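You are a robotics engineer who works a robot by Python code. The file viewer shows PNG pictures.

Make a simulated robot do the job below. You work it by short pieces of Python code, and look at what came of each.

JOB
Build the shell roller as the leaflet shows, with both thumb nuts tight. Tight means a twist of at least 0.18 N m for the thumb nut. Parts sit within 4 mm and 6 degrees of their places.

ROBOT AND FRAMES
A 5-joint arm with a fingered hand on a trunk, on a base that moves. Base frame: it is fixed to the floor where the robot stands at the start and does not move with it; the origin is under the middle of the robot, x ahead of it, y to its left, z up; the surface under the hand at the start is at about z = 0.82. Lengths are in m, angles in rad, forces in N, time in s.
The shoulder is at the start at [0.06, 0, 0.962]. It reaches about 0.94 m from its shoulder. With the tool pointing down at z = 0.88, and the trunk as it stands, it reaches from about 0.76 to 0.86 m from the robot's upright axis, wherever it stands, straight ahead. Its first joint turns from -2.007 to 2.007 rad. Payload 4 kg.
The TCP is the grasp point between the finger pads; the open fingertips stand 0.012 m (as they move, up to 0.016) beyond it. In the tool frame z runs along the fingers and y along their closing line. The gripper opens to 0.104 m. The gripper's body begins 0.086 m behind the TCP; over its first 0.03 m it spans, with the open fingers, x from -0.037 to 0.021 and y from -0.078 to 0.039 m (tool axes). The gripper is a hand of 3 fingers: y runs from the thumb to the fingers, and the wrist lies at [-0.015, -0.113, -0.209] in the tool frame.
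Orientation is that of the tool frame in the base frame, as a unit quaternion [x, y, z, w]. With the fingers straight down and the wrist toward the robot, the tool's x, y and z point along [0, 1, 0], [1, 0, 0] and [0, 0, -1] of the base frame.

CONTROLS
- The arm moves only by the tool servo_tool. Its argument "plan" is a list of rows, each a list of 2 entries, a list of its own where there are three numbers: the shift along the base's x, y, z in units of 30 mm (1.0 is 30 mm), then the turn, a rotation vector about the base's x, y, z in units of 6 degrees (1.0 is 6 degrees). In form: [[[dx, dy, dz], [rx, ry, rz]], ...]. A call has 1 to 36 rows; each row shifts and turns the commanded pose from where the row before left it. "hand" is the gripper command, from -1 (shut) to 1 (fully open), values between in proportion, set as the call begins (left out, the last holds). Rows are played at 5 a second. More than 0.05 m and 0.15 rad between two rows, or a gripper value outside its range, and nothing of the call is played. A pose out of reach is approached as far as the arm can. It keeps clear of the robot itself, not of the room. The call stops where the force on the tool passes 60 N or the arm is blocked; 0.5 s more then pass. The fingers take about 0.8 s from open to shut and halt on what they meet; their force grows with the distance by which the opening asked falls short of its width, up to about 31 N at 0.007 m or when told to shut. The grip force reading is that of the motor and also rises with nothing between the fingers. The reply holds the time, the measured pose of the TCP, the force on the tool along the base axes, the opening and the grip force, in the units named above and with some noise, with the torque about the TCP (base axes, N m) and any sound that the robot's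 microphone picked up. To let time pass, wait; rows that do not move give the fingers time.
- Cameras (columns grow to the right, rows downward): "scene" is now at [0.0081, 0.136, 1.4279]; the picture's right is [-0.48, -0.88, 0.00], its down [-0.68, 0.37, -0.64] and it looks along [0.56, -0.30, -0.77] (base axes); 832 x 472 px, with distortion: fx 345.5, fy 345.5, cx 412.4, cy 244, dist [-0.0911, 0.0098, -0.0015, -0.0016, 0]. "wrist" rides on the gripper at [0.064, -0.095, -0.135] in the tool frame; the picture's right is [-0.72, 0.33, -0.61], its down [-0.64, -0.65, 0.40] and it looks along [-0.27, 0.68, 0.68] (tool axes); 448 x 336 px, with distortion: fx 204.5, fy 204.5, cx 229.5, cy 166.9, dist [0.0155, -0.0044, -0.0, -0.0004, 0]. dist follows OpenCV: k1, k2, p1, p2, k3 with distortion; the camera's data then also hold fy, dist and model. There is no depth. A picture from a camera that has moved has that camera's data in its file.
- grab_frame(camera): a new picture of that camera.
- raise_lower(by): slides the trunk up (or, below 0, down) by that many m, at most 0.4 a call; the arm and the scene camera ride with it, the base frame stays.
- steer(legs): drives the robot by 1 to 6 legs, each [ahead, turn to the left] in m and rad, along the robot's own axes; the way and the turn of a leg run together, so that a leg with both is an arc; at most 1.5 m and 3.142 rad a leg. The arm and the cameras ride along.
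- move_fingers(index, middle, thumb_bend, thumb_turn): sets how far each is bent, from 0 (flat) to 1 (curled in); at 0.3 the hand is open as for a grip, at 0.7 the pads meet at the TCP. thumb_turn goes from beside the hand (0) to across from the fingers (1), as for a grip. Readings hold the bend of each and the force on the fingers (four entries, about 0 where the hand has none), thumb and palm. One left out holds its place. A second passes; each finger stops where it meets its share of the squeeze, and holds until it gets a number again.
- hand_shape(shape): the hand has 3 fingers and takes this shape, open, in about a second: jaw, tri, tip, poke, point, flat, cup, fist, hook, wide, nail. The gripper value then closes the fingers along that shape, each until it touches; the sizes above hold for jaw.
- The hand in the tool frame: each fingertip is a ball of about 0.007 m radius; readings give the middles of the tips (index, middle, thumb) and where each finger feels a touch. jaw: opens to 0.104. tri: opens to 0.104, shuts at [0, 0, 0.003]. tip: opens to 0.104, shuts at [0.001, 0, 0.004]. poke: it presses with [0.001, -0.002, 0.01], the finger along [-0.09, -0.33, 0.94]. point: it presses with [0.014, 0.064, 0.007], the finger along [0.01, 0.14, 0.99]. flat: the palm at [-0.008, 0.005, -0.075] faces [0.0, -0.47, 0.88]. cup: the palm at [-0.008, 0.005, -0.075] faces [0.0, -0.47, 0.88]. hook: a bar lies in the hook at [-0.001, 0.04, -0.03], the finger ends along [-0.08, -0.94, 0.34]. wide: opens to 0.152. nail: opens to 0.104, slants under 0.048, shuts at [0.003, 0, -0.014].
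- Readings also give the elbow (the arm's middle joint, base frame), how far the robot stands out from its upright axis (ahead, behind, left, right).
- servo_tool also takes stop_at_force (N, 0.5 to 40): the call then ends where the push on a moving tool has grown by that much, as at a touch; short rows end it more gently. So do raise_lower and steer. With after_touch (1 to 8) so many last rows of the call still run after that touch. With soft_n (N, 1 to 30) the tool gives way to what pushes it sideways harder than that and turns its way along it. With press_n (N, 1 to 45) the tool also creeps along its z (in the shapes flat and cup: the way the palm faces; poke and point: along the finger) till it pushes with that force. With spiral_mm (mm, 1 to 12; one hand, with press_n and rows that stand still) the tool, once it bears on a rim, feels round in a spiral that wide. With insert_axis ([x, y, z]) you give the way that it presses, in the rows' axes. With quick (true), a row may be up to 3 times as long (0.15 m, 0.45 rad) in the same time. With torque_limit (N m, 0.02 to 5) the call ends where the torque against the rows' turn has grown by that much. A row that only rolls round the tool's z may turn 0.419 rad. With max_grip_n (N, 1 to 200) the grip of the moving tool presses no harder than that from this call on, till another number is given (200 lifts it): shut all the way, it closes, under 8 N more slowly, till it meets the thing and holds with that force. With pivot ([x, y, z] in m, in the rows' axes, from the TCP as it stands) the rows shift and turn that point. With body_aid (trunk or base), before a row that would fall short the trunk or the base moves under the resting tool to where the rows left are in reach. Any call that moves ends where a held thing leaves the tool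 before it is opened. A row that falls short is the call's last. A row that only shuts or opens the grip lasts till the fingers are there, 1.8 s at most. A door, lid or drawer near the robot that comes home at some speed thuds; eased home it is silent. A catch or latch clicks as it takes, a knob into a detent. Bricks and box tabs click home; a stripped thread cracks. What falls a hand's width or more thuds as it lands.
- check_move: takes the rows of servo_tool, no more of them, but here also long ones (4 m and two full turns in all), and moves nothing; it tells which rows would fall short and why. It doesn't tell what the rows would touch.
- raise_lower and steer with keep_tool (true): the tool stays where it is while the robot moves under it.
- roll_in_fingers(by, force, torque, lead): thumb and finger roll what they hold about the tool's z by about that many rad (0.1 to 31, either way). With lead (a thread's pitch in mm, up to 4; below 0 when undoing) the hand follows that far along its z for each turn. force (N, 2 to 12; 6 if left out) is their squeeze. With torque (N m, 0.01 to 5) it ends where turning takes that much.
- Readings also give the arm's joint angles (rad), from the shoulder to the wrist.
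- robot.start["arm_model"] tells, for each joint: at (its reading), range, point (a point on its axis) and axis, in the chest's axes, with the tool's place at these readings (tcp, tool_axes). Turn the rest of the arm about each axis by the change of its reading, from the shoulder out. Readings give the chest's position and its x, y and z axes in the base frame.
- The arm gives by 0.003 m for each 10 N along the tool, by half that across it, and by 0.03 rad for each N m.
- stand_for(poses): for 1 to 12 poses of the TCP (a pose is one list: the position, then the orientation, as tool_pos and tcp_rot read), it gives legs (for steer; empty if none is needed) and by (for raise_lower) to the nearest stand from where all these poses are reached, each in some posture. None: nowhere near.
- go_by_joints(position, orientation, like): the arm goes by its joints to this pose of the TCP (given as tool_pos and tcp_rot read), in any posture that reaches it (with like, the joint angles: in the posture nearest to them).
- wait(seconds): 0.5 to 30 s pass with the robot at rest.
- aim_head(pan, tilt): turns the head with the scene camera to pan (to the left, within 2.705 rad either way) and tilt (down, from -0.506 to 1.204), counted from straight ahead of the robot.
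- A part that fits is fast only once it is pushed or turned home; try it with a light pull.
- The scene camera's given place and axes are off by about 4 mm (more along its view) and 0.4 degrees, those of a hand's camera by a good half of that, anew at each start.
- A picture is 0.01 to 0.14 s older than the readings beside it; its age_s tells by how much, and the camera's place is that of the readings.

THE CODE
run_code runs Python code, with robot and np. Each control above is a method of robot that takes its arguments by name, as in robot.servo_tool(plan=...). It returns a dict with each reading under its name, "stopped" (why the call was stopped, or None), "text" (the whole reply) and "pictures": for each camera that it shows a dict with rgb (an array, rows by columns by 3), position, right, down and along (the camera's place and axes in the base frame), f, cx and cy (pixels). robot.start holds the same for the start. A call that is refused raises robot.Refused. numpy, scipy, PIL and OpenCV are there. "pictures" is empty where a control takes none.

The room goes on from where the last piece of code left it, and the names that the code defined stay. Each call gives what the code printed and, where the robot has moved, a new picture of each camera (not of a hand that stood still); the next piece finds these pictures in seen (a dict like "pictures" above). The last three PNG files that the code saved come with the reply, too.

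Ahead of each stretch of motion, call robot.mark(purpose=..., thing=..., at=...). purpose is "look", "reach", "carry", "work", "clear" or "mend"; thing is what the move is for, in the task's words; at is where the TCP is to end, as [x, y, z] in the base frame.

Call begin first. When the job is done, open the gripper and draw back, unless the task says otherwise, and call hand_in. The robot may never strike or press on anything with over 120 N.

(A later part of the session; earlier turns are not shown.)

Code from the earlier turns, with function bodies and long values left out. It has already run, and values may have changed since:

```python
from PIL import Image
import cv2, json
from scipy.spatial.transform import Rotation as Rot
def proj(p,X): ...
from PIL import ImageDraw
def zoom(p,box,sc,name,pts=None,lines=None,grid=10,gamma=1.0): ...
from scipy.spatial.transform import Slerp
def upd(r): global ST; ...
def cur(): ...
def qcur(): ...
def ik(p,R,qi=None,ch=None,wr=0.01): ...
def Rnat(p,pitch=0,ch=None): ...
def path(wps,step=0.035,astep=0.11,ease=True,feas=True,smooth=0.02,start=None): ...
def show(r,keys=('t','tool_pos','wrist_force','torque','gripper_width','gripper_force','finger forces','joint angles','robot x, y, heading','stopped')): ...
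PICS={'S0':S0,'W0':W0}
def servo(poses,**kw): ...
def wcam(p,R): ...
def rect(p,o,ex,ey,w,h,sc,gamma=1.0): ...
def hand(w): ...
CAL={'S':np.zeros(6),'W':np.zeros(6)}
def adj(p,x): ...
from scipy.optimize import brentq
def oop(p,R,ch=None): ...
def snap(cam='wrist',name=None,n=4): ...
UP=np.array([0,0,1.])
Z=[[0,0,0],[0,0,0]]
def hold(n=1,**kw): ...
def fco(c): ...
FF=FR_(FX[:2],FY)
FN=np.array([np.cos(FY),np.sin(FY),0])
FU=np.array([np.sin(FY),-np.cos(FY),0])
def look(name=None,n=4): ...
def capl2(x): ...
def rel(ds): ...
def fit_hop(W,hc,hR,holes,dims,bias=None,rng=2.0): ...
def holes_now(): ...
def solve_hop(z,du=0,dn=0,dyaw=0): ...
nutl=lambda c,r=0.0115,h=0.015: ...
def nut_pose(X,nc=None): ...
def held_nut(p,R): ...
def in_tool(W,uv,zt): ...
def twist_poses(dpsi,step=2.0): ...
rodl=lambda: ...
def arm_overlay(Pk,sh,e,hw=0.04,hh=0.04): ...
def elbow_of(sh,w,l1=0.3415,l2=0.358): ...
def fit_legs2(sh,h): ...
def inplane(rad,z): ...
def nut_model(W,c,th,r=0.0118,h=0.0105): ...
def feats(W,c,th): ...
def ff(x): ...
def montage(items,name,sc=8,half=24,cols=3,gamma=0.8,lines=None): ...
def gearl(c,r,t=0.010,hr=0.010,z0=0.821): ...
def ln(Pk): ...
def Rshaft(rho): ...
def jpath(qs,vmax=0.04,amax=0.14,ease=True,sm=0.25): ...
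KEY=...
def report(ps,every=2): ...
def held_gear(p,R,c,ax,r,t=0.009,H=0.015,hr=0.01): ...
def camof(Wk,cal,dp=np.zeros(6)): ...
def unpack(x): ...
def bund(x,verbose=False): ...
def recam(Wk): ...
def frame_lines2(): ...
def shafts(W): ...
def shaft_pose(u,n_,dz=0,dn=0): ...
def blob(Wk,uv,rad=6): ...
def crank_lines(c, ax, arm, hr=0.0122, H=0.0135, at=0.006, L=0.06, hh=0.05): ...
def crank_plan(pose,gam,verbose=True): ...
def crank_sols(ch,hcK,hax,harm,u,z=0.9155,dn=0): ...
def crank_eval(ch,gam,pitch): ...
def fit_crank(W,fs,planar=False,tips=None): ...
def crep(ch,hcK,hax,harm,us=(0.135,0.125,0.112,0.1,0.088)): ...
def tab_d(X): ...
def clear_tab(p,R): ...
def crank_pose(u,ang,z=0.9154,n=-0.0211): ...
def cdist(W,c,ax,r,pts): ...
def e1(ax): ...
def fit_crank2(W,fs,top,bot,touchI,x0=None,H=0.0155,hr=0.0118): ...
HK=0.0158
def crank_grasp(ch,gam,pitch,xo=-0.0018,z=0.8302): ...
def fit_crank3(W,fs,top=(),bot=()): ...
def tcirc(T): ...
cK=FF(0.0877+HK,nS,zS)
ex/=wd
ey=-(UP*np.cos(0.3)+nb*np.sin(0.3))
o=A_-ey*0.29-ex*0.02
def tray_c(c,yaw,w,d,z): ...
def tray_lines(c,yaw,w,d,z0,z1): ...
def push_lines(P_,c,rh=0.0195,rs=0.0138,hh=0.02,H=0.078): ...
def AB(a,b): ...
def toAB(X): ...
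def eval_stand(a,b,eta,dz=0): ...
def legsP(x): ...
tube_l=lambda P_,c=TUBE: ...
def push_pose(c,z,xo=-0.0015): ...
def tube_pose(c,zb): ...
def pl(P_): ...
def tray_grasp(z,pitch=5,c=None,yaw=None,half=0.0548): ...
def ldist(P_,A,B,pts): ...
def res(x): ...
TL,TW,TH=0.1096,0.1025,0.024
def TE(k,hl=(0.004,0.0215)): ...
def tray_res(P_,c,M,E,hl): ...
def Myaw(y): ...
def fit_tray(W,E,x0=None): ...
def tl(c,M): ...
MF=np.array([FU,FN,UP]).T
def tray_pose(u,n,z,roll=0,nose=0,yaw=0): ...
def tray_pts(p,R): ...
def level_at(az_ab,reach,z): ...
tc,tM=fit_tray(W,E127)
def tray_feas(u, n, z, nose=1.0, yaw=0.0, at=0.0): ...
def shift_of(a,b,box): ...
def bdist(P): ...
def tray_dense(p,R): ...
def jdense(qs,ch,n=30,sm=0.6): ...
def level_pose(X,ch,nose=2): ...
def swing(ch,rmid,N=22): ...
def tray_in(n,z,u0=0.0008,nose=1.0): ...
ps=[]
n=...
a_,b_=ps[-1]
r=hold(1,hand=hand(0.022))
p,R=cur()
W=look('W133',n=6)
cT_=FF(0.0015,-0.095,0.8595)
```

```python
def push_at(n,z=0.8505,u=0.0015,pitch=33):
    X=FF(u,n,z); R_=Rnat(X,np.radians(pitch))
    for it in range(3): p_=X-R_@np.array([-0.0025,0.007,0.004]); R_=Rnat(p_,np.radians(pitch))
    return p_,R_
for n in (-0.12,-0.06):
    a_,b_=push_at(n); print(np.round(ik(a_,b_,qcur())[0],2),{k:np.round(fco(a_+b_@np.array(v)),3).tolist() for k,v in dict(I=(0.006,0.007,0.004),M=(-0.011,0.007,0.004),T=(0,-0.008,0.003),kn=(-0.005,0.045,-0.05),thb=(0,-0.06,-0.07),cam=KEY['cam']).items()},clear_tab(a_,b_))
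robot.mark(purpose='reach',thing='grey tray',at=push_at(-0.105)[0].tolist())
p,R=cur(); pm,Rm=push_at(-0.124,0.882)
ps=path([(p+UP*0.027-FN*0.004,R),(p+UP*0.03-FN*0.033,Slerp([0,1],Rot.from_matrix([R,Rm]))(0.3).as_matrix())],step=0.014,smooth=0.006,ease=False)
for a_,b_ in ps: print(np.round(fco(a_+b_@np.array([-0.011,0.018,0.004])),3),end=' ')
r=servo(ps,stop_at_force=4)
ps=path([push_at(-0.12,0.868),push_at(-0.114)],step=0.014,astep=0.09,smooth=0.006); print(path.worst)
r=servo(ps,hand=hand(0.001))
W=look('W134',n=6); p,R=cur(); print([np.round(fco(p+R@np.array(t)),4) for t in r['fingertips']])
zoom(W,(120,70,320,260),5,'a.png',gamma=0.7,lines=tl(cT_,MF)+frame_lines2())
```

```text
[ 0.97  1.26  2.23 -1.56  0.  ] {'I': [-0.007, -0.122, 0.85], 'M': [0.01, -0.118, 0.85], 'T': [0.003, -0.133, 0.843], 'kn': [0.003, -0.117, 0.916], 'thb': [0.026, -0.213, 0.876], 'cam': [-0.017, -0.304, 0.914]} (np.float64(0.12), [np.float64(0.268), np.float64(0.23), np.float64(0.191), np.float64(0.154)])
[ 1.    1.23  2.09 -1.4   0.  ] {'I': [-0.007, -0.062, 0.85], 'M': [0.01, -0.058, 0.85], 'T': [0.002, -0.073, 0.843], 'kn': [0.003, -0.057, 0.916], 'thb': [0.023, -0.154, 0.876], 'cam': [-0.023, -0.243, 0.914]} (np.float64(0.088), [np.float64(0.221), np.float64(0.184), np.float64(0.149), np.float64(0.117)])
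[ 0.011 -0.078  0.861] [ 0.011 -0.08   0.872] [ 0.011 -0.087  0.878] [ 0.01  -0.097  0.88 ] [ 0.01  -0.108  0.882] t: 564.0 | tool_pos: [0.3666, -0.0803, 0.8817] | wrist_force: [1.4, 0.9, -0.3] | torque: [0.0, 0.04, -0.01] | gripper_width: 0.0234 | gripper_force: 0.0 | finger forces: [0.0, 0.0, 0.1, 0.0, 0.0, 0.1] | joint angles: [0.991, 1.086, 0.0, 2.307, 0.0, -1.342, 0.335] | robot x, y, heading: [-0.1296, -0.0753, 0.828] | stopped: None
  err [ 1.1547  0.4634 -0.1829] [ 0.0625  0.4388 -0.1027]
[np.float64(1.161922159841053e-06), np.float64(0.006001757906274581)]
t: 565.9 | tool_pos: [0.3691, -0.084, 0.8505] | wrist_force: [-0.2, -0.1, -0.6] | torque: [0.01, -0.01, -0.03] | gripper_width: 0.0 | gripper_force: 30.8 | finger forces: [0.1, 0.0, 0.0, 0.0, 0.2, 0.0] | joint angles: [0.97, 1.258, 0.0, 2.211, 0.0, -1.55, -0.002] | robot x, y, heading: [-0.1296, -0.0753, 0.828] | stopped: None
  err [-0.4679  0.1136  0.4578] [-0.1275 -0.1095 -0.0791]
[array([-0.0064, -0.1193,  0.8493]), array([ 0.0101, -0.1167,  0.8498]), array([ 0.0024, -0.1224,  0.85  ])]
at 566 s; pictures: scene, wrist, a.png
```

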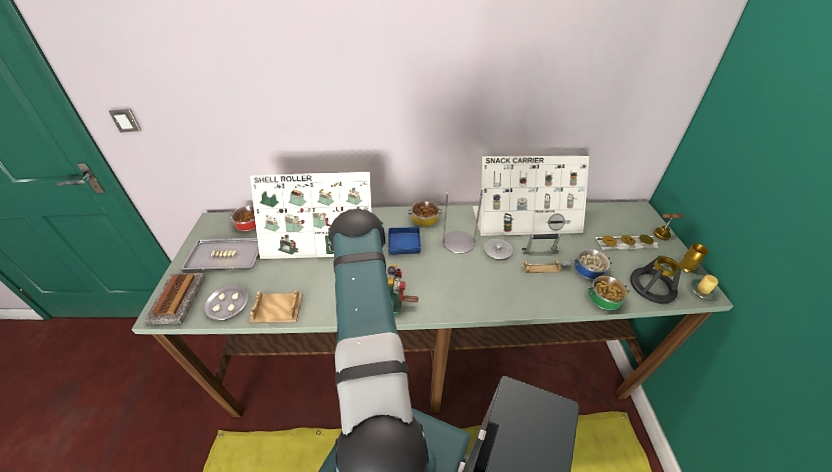

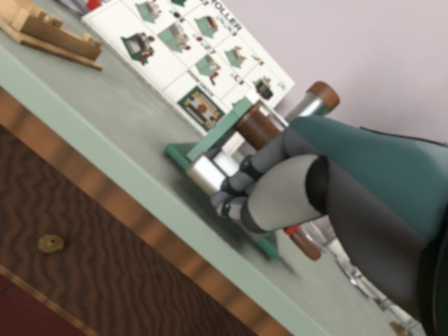

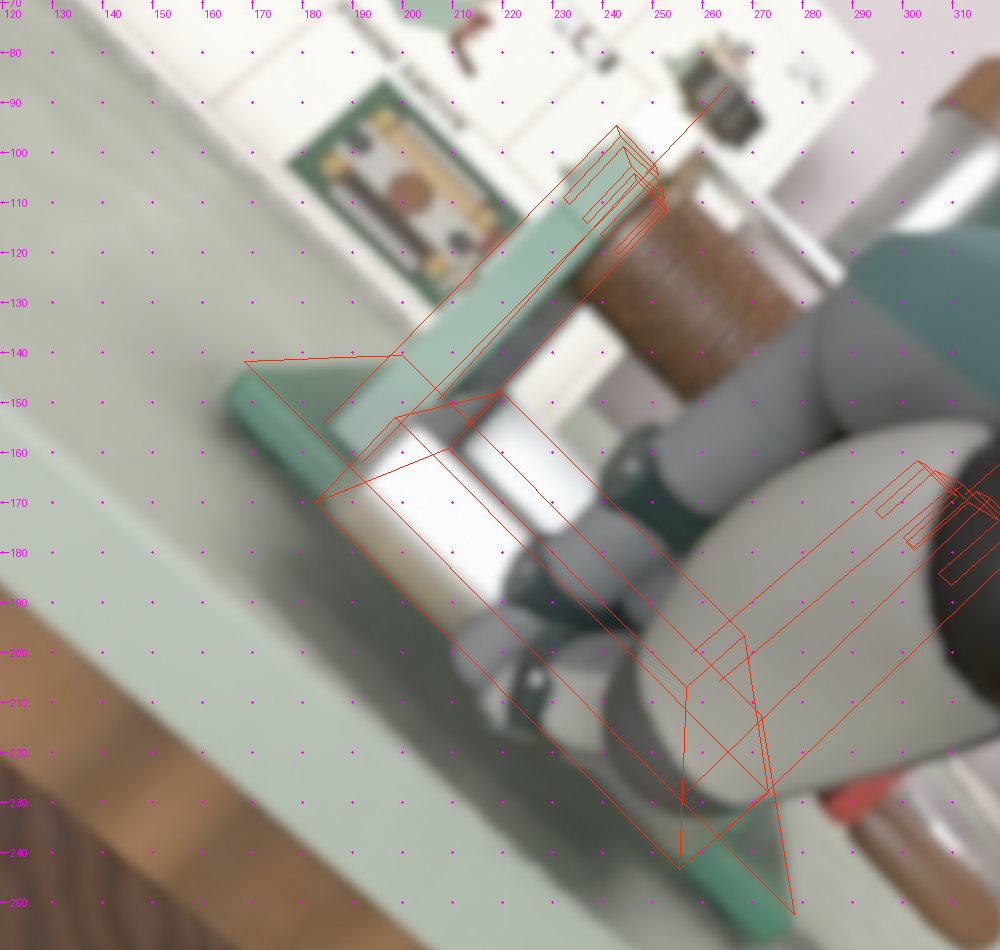

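```python
robot.mark(purpose='work',thing='grey tray',at=push_at(-0.06)[0].tolist())
ns=list(np.arange(-0.109,-0.066,0.006))+list(np.arange(-0.064,-0.0535,0.0015))
ps=[push_at(n,0.850,u=0.0015+max(-0.004,(-0.114-n)*0.4)) for n in ns]
r=servo(ps,stop_at_force=2.5); p,R=cur(); print([np.round(fco(p+R@np.array(t)),4) for t in r['fingertips']],r.get('touch'))
F=np.array(r['wrist_force']); print(F@FU,F@FN)
W=look('W135',n=6); cT_=FF(0.0015,-0.0548,0.8595)
zoom(W,(110,70,320,280),5,'a.png',gamma=0.7,lines=tl(cT_,MF)+frame_lines2())
```

```text
t: 568.8 | tool_pos: [0.4147, -0.1019, 0.8508] | wrist_force: [0.5, -0.4, 0.2] | torque: [0.02, -0.01, 0.06] | gripper_width: 0.0 | gripper_force: 31.6 | finger forces: [0.1, 0.1, 0.0, 0.0, 0.0, 0.0] | joint angles: [0.991, 1.237, 0.0, 2.094, 0.0, -1.41, -0.002] | robot x, y, heading: [-0.1296, -0.0753, 0.828] | stopped: stopped in row 10: the force on the tool changed by as much as was asked; the commanded pose now lies on the row's line, as far along as the tool got
  err [-11.7253   3.3304   1.2578] [-0.0686  0.1211  0.3233]
[array([-0.0064, -0.0737,  0.8484]), array([ 0.0108, -0.0674,  0.8485]), array([ 0.0017, -0.071 ,  0.8519])] None
0.15823288844050157 0.620453344753476
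at 570 s; pictures: scene, wrist, a.png
```

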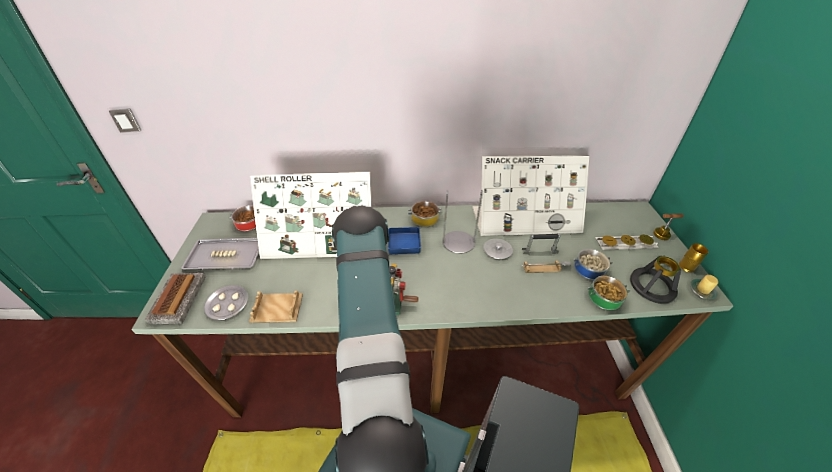

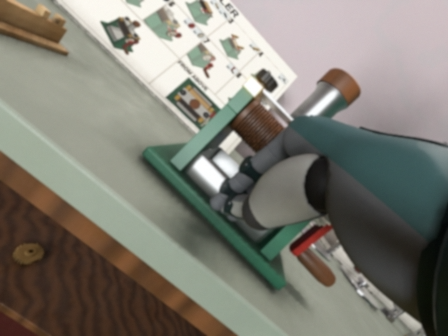

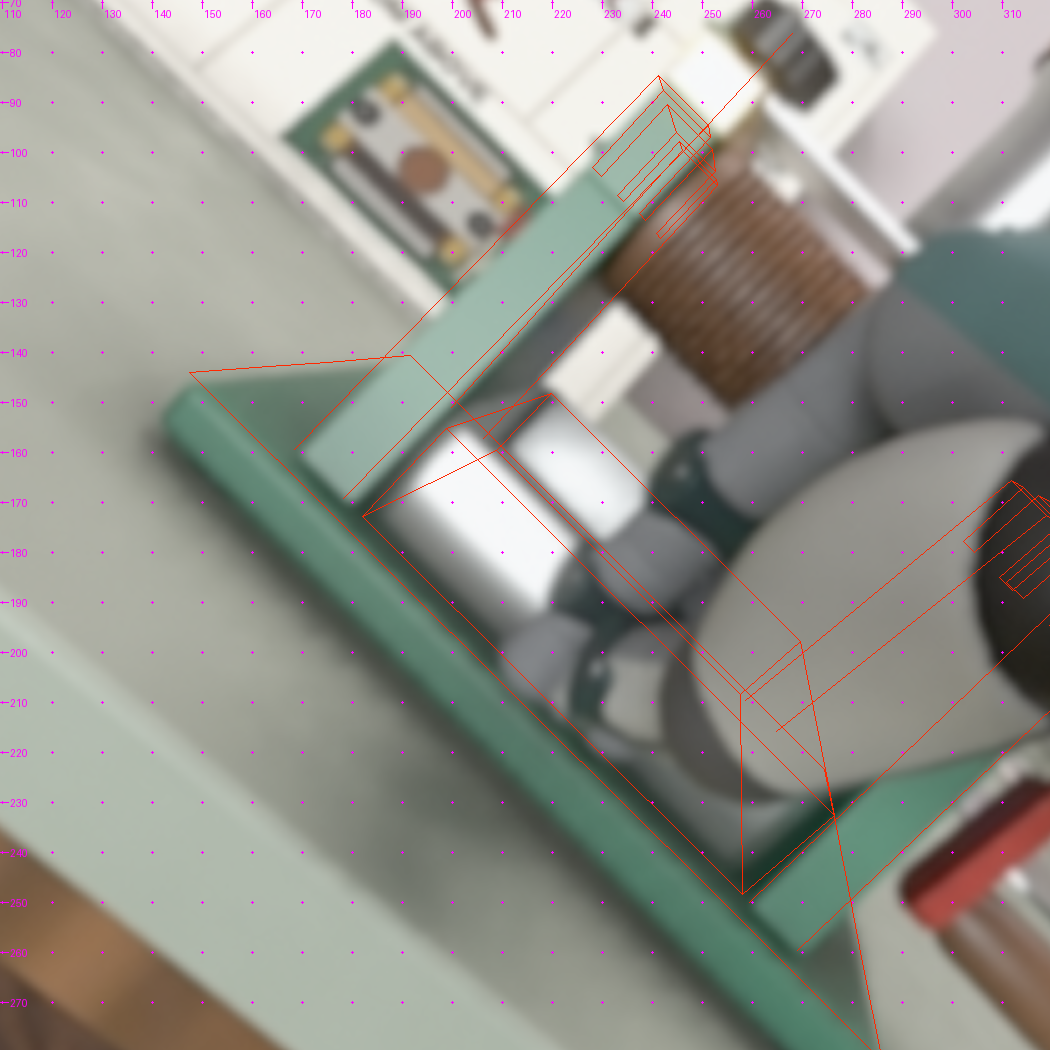

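```python
r=upd(robot.servo_tool(plan=[Z]*4,press_n=2.5,insert_axis=FN.tolist())); show(r); p,R=cur()
print([np.round(fco(p+R@np.array(t)),4) for t in r['fingertips']],r.get('touch'),r.get('mean force'))
if r.get('touch'): print([np.round(fco(p+R@np.array(t)),4) for t in r['touch'] if t is not None])
W=look('W136',n=6)
zoom(W,(110,70,320,280),5,'a.png',gamma=0.7,lines=tl(cT_,MF)+frame_lines2())
```

```text
t: 573.1 | tool_pos: [0.4153, -0.1001, 0.8501] | wrist_force: [-1.0, 2.2, 0.9] | torque: [-0.02, -0.04, 0.0] | gripper_width: 0.0 | gripper_force: 31.3 | finger forces: [0.1, 2.4, 0.0, 0.0, 0.0, 0.0] | joint angles: [0.991, 1.237, 0.0, 2.093, 0.0, -1.41, -0.002] | robot x, y, heading: [-0.1296, -0.0753, 0.828] | stopped: None
[array([-0.0087, -0.075 ,  0.8471]), array([ 0.0076, -0.0679,  0.8487]), array([-0.0017, -0.0694,  0.8534])] [None, [-0.0147, 0.0208, 0.0009], None] [-0.93, 0.6, 0.52]
[array([ 0.0066, -0.053 ,  0.8607])]
at 574 s; pictures: scene, wrist, a.png
```

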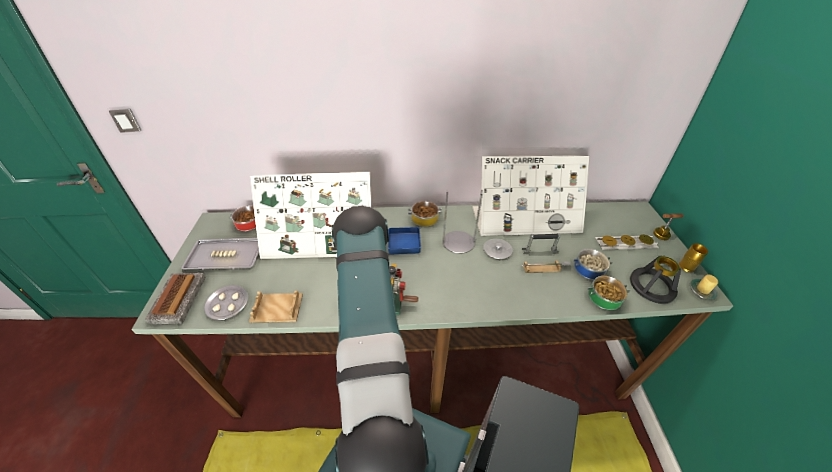

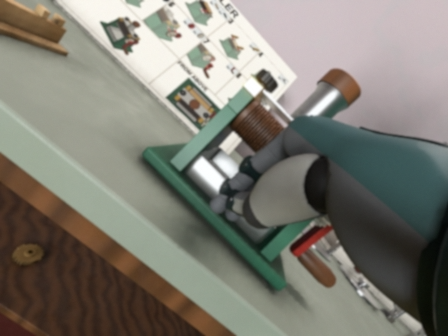

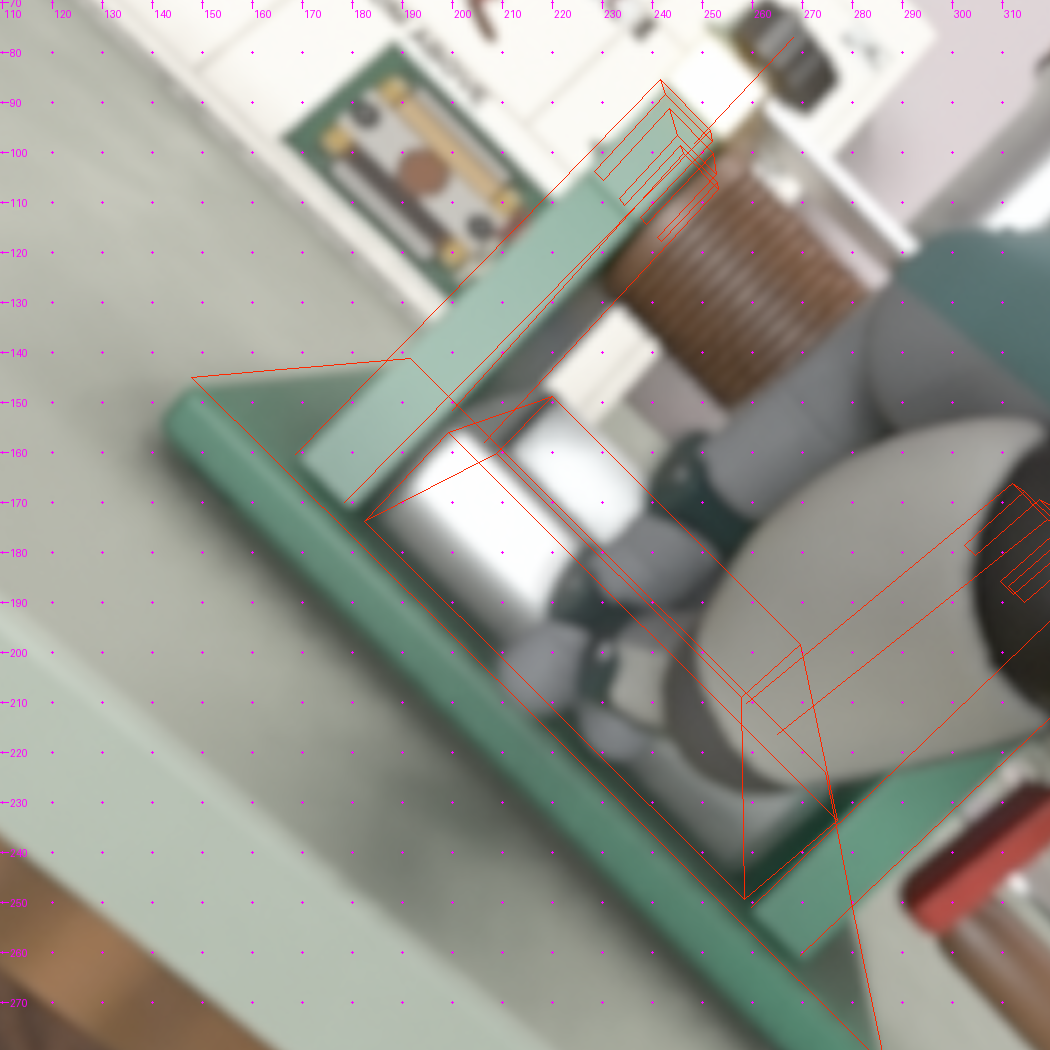

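```python
pts={'trayL':FF(-0.05,-0.055,0.86),'trayR':FF(0.05,-0.055,0.86),'hub':FF(0.1,-0.0216,0.916),'handle':FF(0.143,-0.0216,0.856),'push':FF(0,0,1.01),'baseR':FF(0.089,-0.0636,0.836)}
for X,pt in ((FF(0.15,-0.13,0.98),5),(FF(0.19,-0.12,0.97),5),(FF(0.2,-0.12,0.99),0),(FF(0.17,-0.14,0.95),10),(FF(0.22,-0.10,0.96),8)):
    R_=Rnat(X,np.radians(pt)); q,e,er=ik(X,R_,qcur()); c=dict(W); c.update(adj(wcam(X,R_),CAL['W']))
    print(np.round(fco(X),2),pt,np.round(q,2),round(er,3),{k:np.round(proj(c,v[None])[0]).astype(int).tolist() for k,v in pts.items()})
```

```text
[ 0.15 -0.13  0.98] 5 [ 1.3   0.51  2.44 -0.54 -0.  ] 0.0 {'trayL': [52, 96], 'trayR': [128, 150], 'hub': [189, 138], 'handle': [191, 177], 'push': [166, 9], 'baseR': [142, 180]}
[ 0.19 -0.12  0.97] 5 [ 1.39  0.56  2.39 -0.54 -0.  ] 0.0 {'trayL': [-22, 68], 'trayR': [84, 132], 'hub': [155, 115], 'handle': [164, 160], 'push': [104, -54], 'baseR': [107, 166]}
[ 0.2  -0.12  0.99] 0 [ 1.41  0.48  2.35 -0.33 -0.  ] 0.0 {'trayL': [-26, 72], 'trayR': [77, 131], 'hub': [144, 114], 'handle': [157, 155], 'push': [79, -53], 'baseR': [101, 162]}
[ 0.17 -0.14  0.95] 10 [ 1.35  0.64  2.48 -0.8  -0.  ] 0.0 {'trayL': [24, 66], 'trayR': [114, 129], 'hub': [182, 115], 'handle': [184, 160], 'push': [155, -36], 'baseR': [132, 163]}
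[ 0.22 -0.1   0.96] 8 [ 1.44  0.63  2.34 -0.61 -0.  ] 0.0 {'trayL': [-129, 46], 'trayR': [24, 126], 'hub': [115, 104], 'handle': [133, 158], 'push': [22, -122], 'baseR': [59, 167]}
at 574 s; pictures: none, as the robot has not moved
```

```python
Xf=FF(0.14,-0.155,0.985); Rf=Rnat(Xf,np.radians(5)); print(ik(Xf,Rf,qcur()))
robot.mark(purpose='clear',thing='grey tray',at=Xf.tolist())
p,R=cur()
p1=FF(0.02,-0.135,0.872); R1=Rnat(p1,np.radians(27))
ps=path([(p-FN*0.025+UP*0.002,R),(p1,R1)],step=0.025,ease=False); r=servo(ps)
ps=path([(Xf,Rf)],step=0.035); print(path.worst,path.q); r=servo(ps,hand=1.0)
W=look('W137',n=8); S=snap('scene','SL1')
zoom(W,(20,0,240,220),5,'a.png',gamma=0.7)
zoom(W,(20,0,240,220),5,'b.png',gamma=0.7,lines=tl(cT_,MF)+frame_lines2()+crank_lines(cK+FU*0.0015,-FU,-UP,0.0117,HK,hh=0.055))
```

```text
(array([ 1.2809,  1.0798,  2.5656, -1.9874,  0.0571]), np.float64(0.0005479979421270511), np.float64(0.7528584774053799))
t: 575.5 | tool_pos: [0.3512, -0.096, 0.8702] | wrist_force: [-0.2, 0.0, 0.2] | torque: [0.0, 0.0, 0.0] | gripper_width: 0.0 | gripper_force: 31.0 | finger forces: [0.1, 0.0, 0.1, 0.0, 0.1, 0.1] | joint angles: [1.005, 1.129, 0.0, 2.318, 0.0, -1.424, 0.0] | robot x, y, heading: [-0.1296, -0.0753, 0.828] | stopped: None
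  err [ 0.7738 -0.0863 -1.8   ] [-0.0096 -0.1839 -0.1722]
[np.float64(6.196318529098635e-07), np.float64(0.003538389604470998)] [ 1.2761  0.4627  2.5196 -0.5738 -0.0001]
t: 577.7 | tool_pos: [0.282, -0.1963, 0.9852] | wrist_force: [0.4, 0.8, 0.6] | torque: [-0.01, 0.0, 0.0] | gripper_width: 0.0959 | gripper_force: 0.0 | finger forces: [0.1, 0.0, 0.0, 0.1, 0.0, 0.1] | joint angles: [1.279, 0.471, 0.0, 2.519, 0.0, -0.579, 0.0] | robot x, y, heading: [-0.1296, -0.0753, 0.828] | stopped: None
  err [-0.7233  0.6896  0.2   ] [ 0.1816  0.1336 -0.1642]
at 580 s; pictures: scene, wrist, a.png, b.png
```

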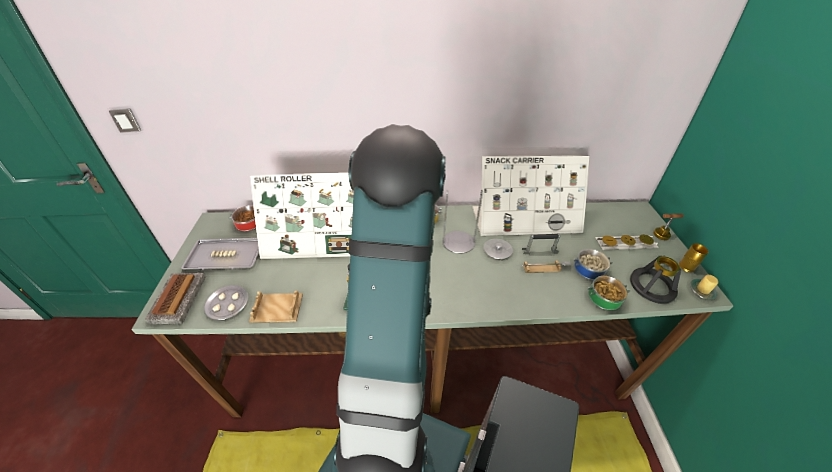

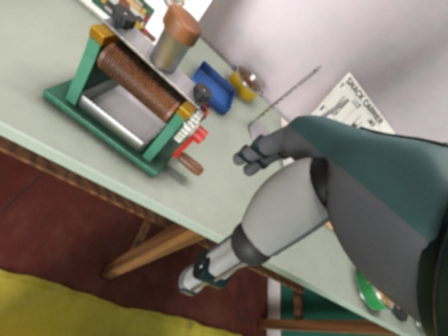

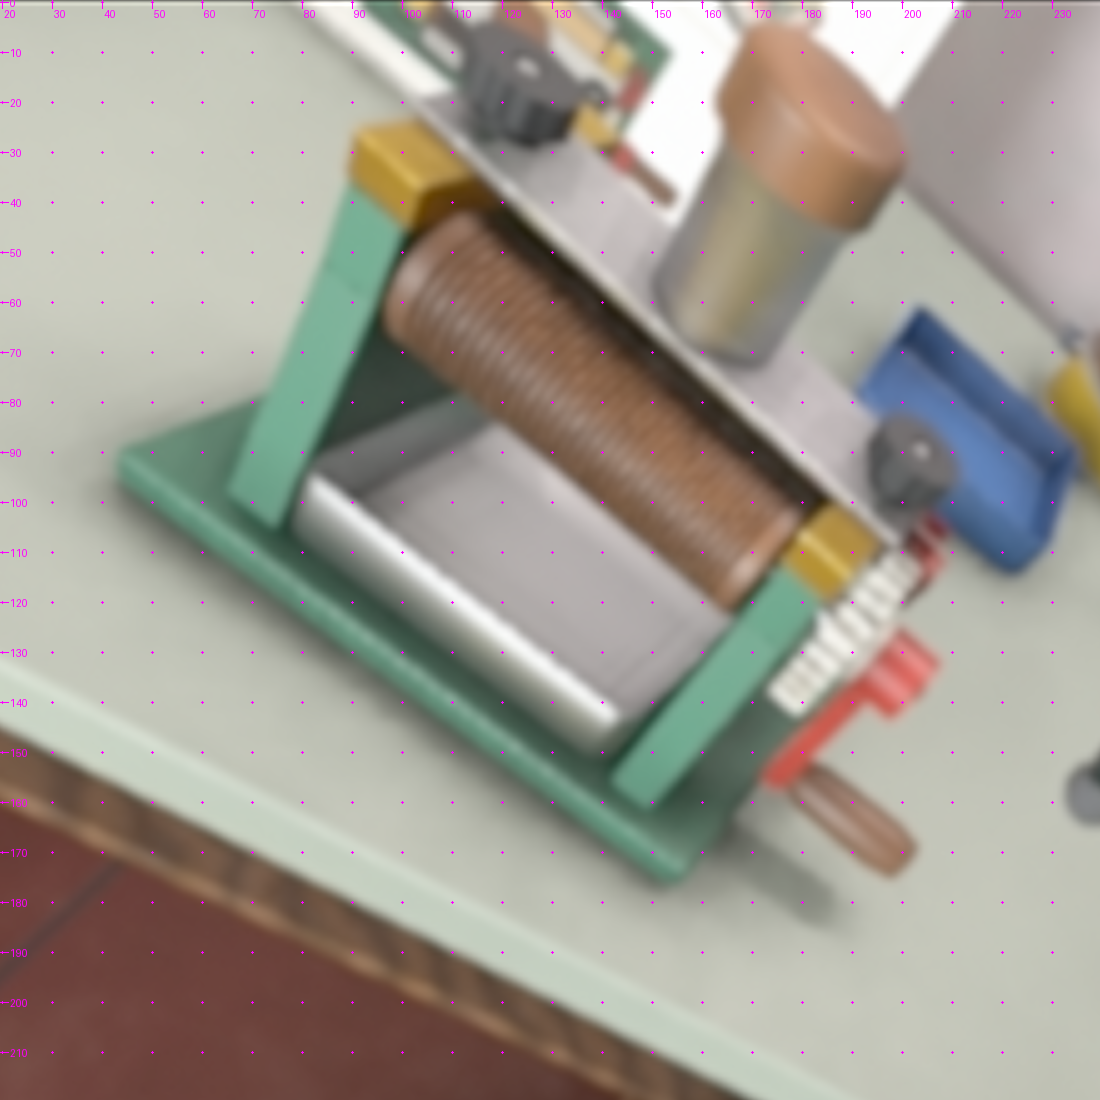

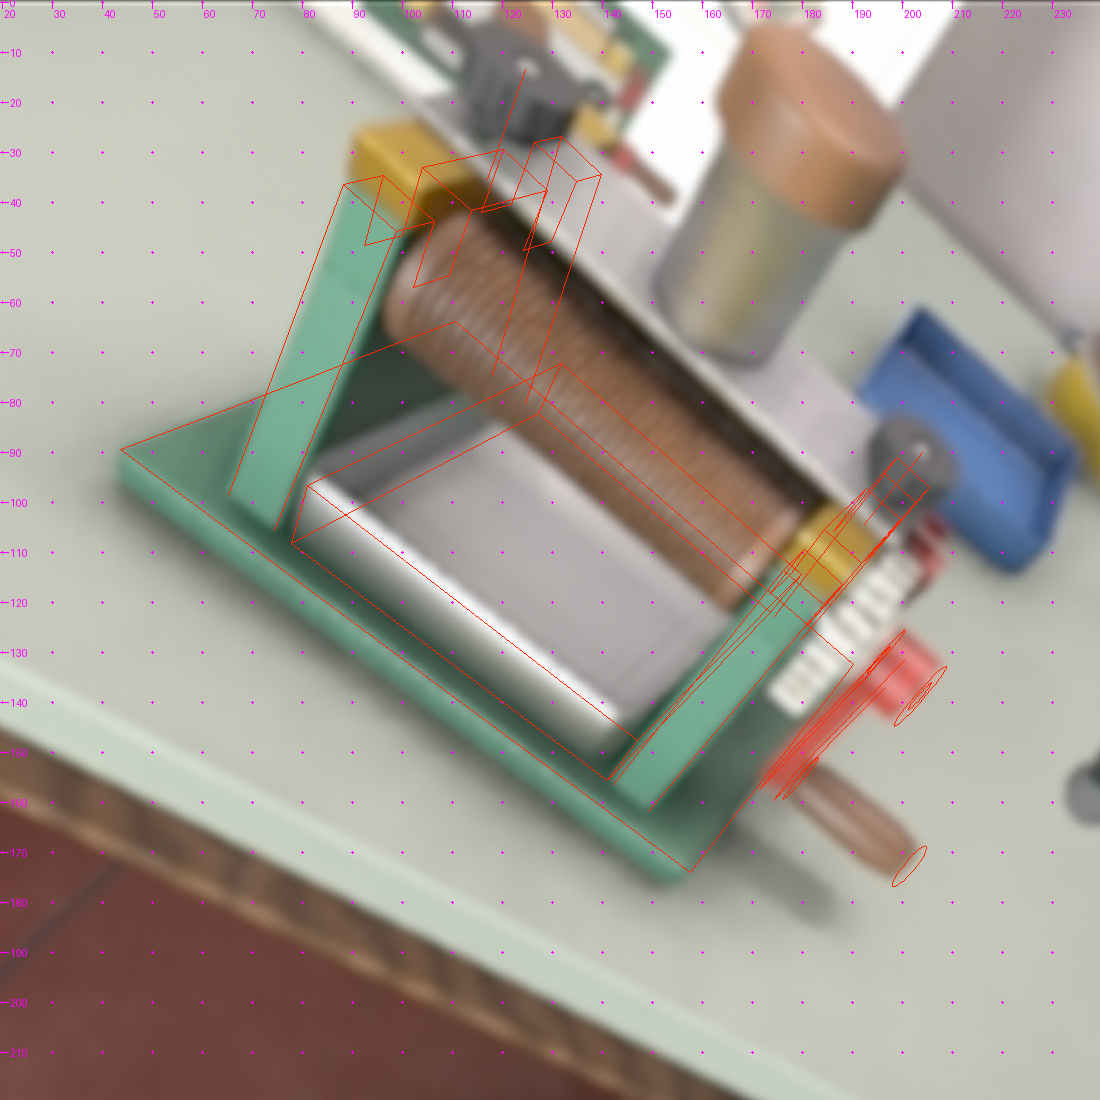

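```python
o2=FF(-0.1,0.0,0.8353)
def rectF(P_,z,sc=5500,g=0.7): return rect(P_,FF(-0.1,0.0,z),FU,-FN,0.2,0.08,sc,g)
ims=[]
for z in (0.8353,0.8593):
    im=Image.fromarray(rectF(W,z)); d=ImageDraw.Draw(im)
    for n in np.arange(0.04,0.075,0.005): d.line([(0,n*5500),(14,n*5500)],fill=(255,0,255)); d.text((16,n*5500-5),'%d'%round(-n*1000),fill=(255,0,255))
    for u in np.arange(-0.09,0.095,0.01): d.line([((u+0.1)*5500,425),((u+0.1)*5500,440)],fill=(255,0,255)); d.text(((u+0.1)*5500-8,412),'%d'%round(u*1000),fill=(255,0,255))
    ims.append(np.array(im))
Image.fromarray(np.vstack(ims)).save('a.png')
zoom(W,(165,100,220,180),12,'b.png',gamma=1.3)
zoom(PICS['W135'],(155,70,235,145),12,'c.png',gamma=0.9)
```

```text
at 580 s; pictures: a.png, b.png, c.png
```

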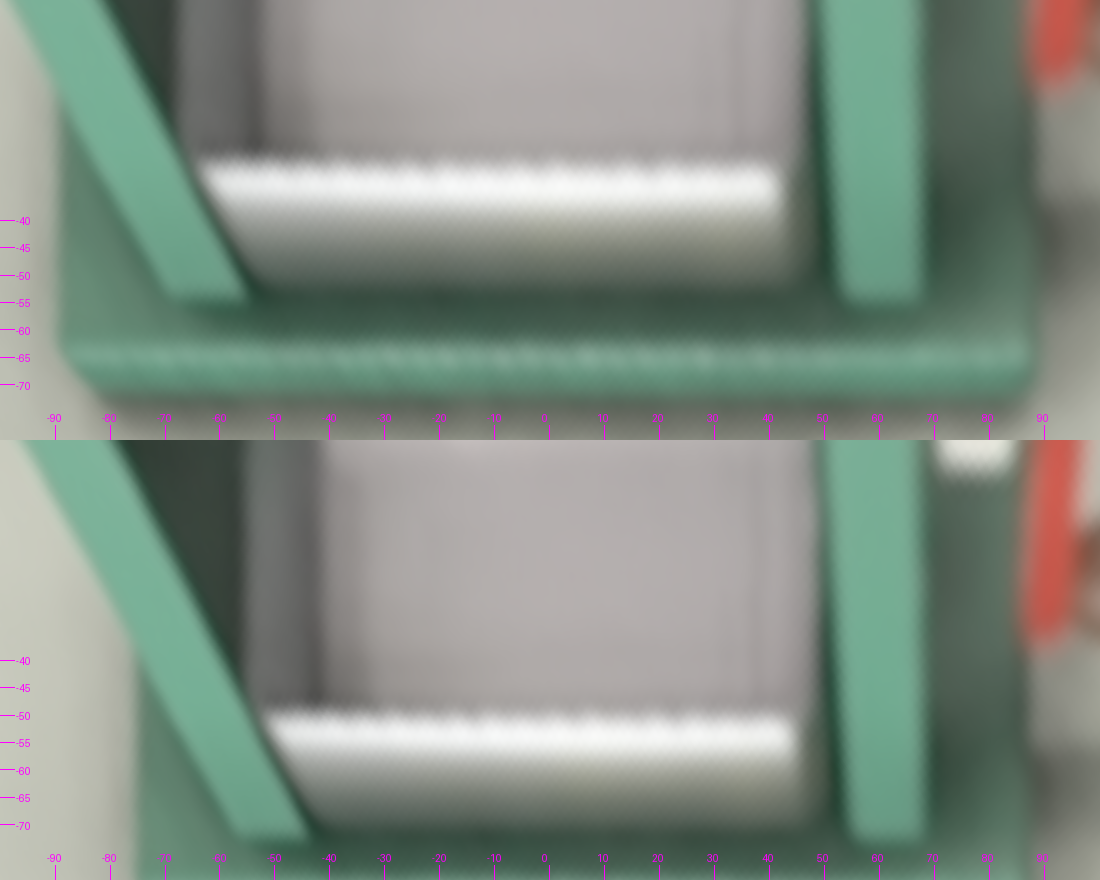

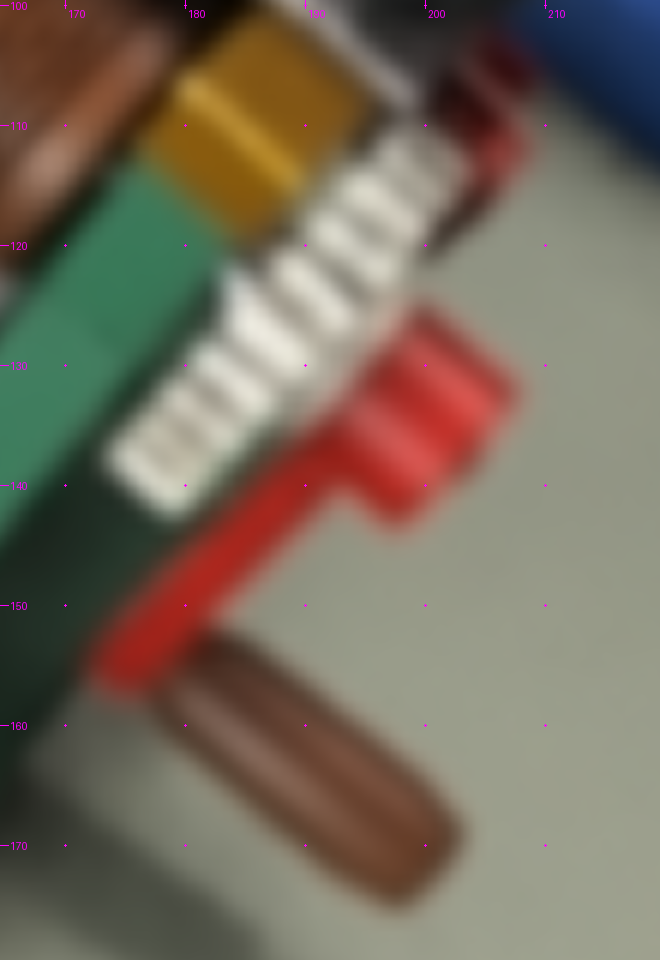

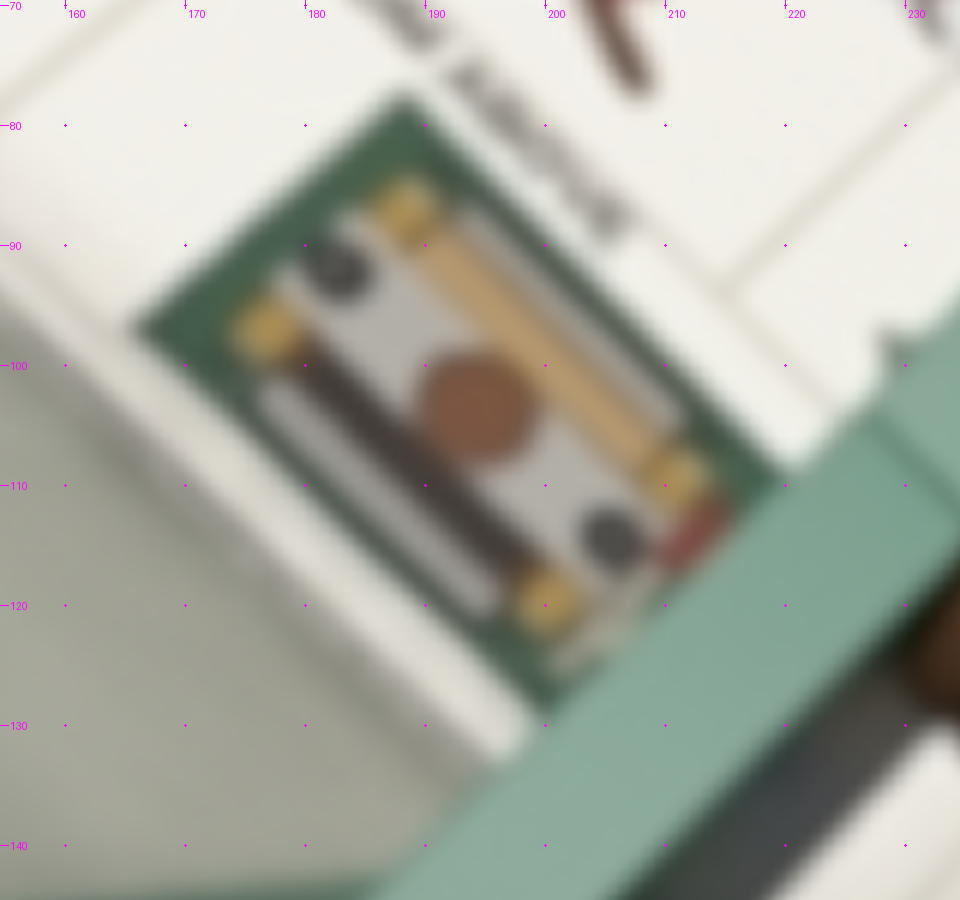

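```python
def leaf_top(k):
    a=rect(PICS[k],o+ex*0.235+ey*0.17,ex,ey,0.18,0.14,4000,1.0).astype(np.float32)
    g=a.mean(2); wh=np.percentile(g,90); m=(g<wh*0.62).astype(np.uint8)
    n_,lab,st,cen=cv2.connectedComponentsWithStats(cv2.morphologyEx(m,cv2.MORPH_CLOSE,np.ones((25,25),np.uint8)))
    return a
tops={k:leaf_top(k) for k in ('W9','W25','W27','W69','W12','W130','W131','W117','W120','W116')}
ims=[]
for k,a in tops.items():
    im=Image.fromarray(cv2.resize(a.astype(np.uint8),None,fx=0.45,fy=0.45)); ImageDraw.Draw(im).text((3,3),k,fill=(255,0,255)); ims.append(np.array(im))
ims+= [np.zeros_like(ims[0])]*2
Image.fromarray(np.vstack([np.hstack(ims[i:i+4]) for i in (0,4,8)])).save('a.png')
```

```text
at 580 s; pictures: a.png
```

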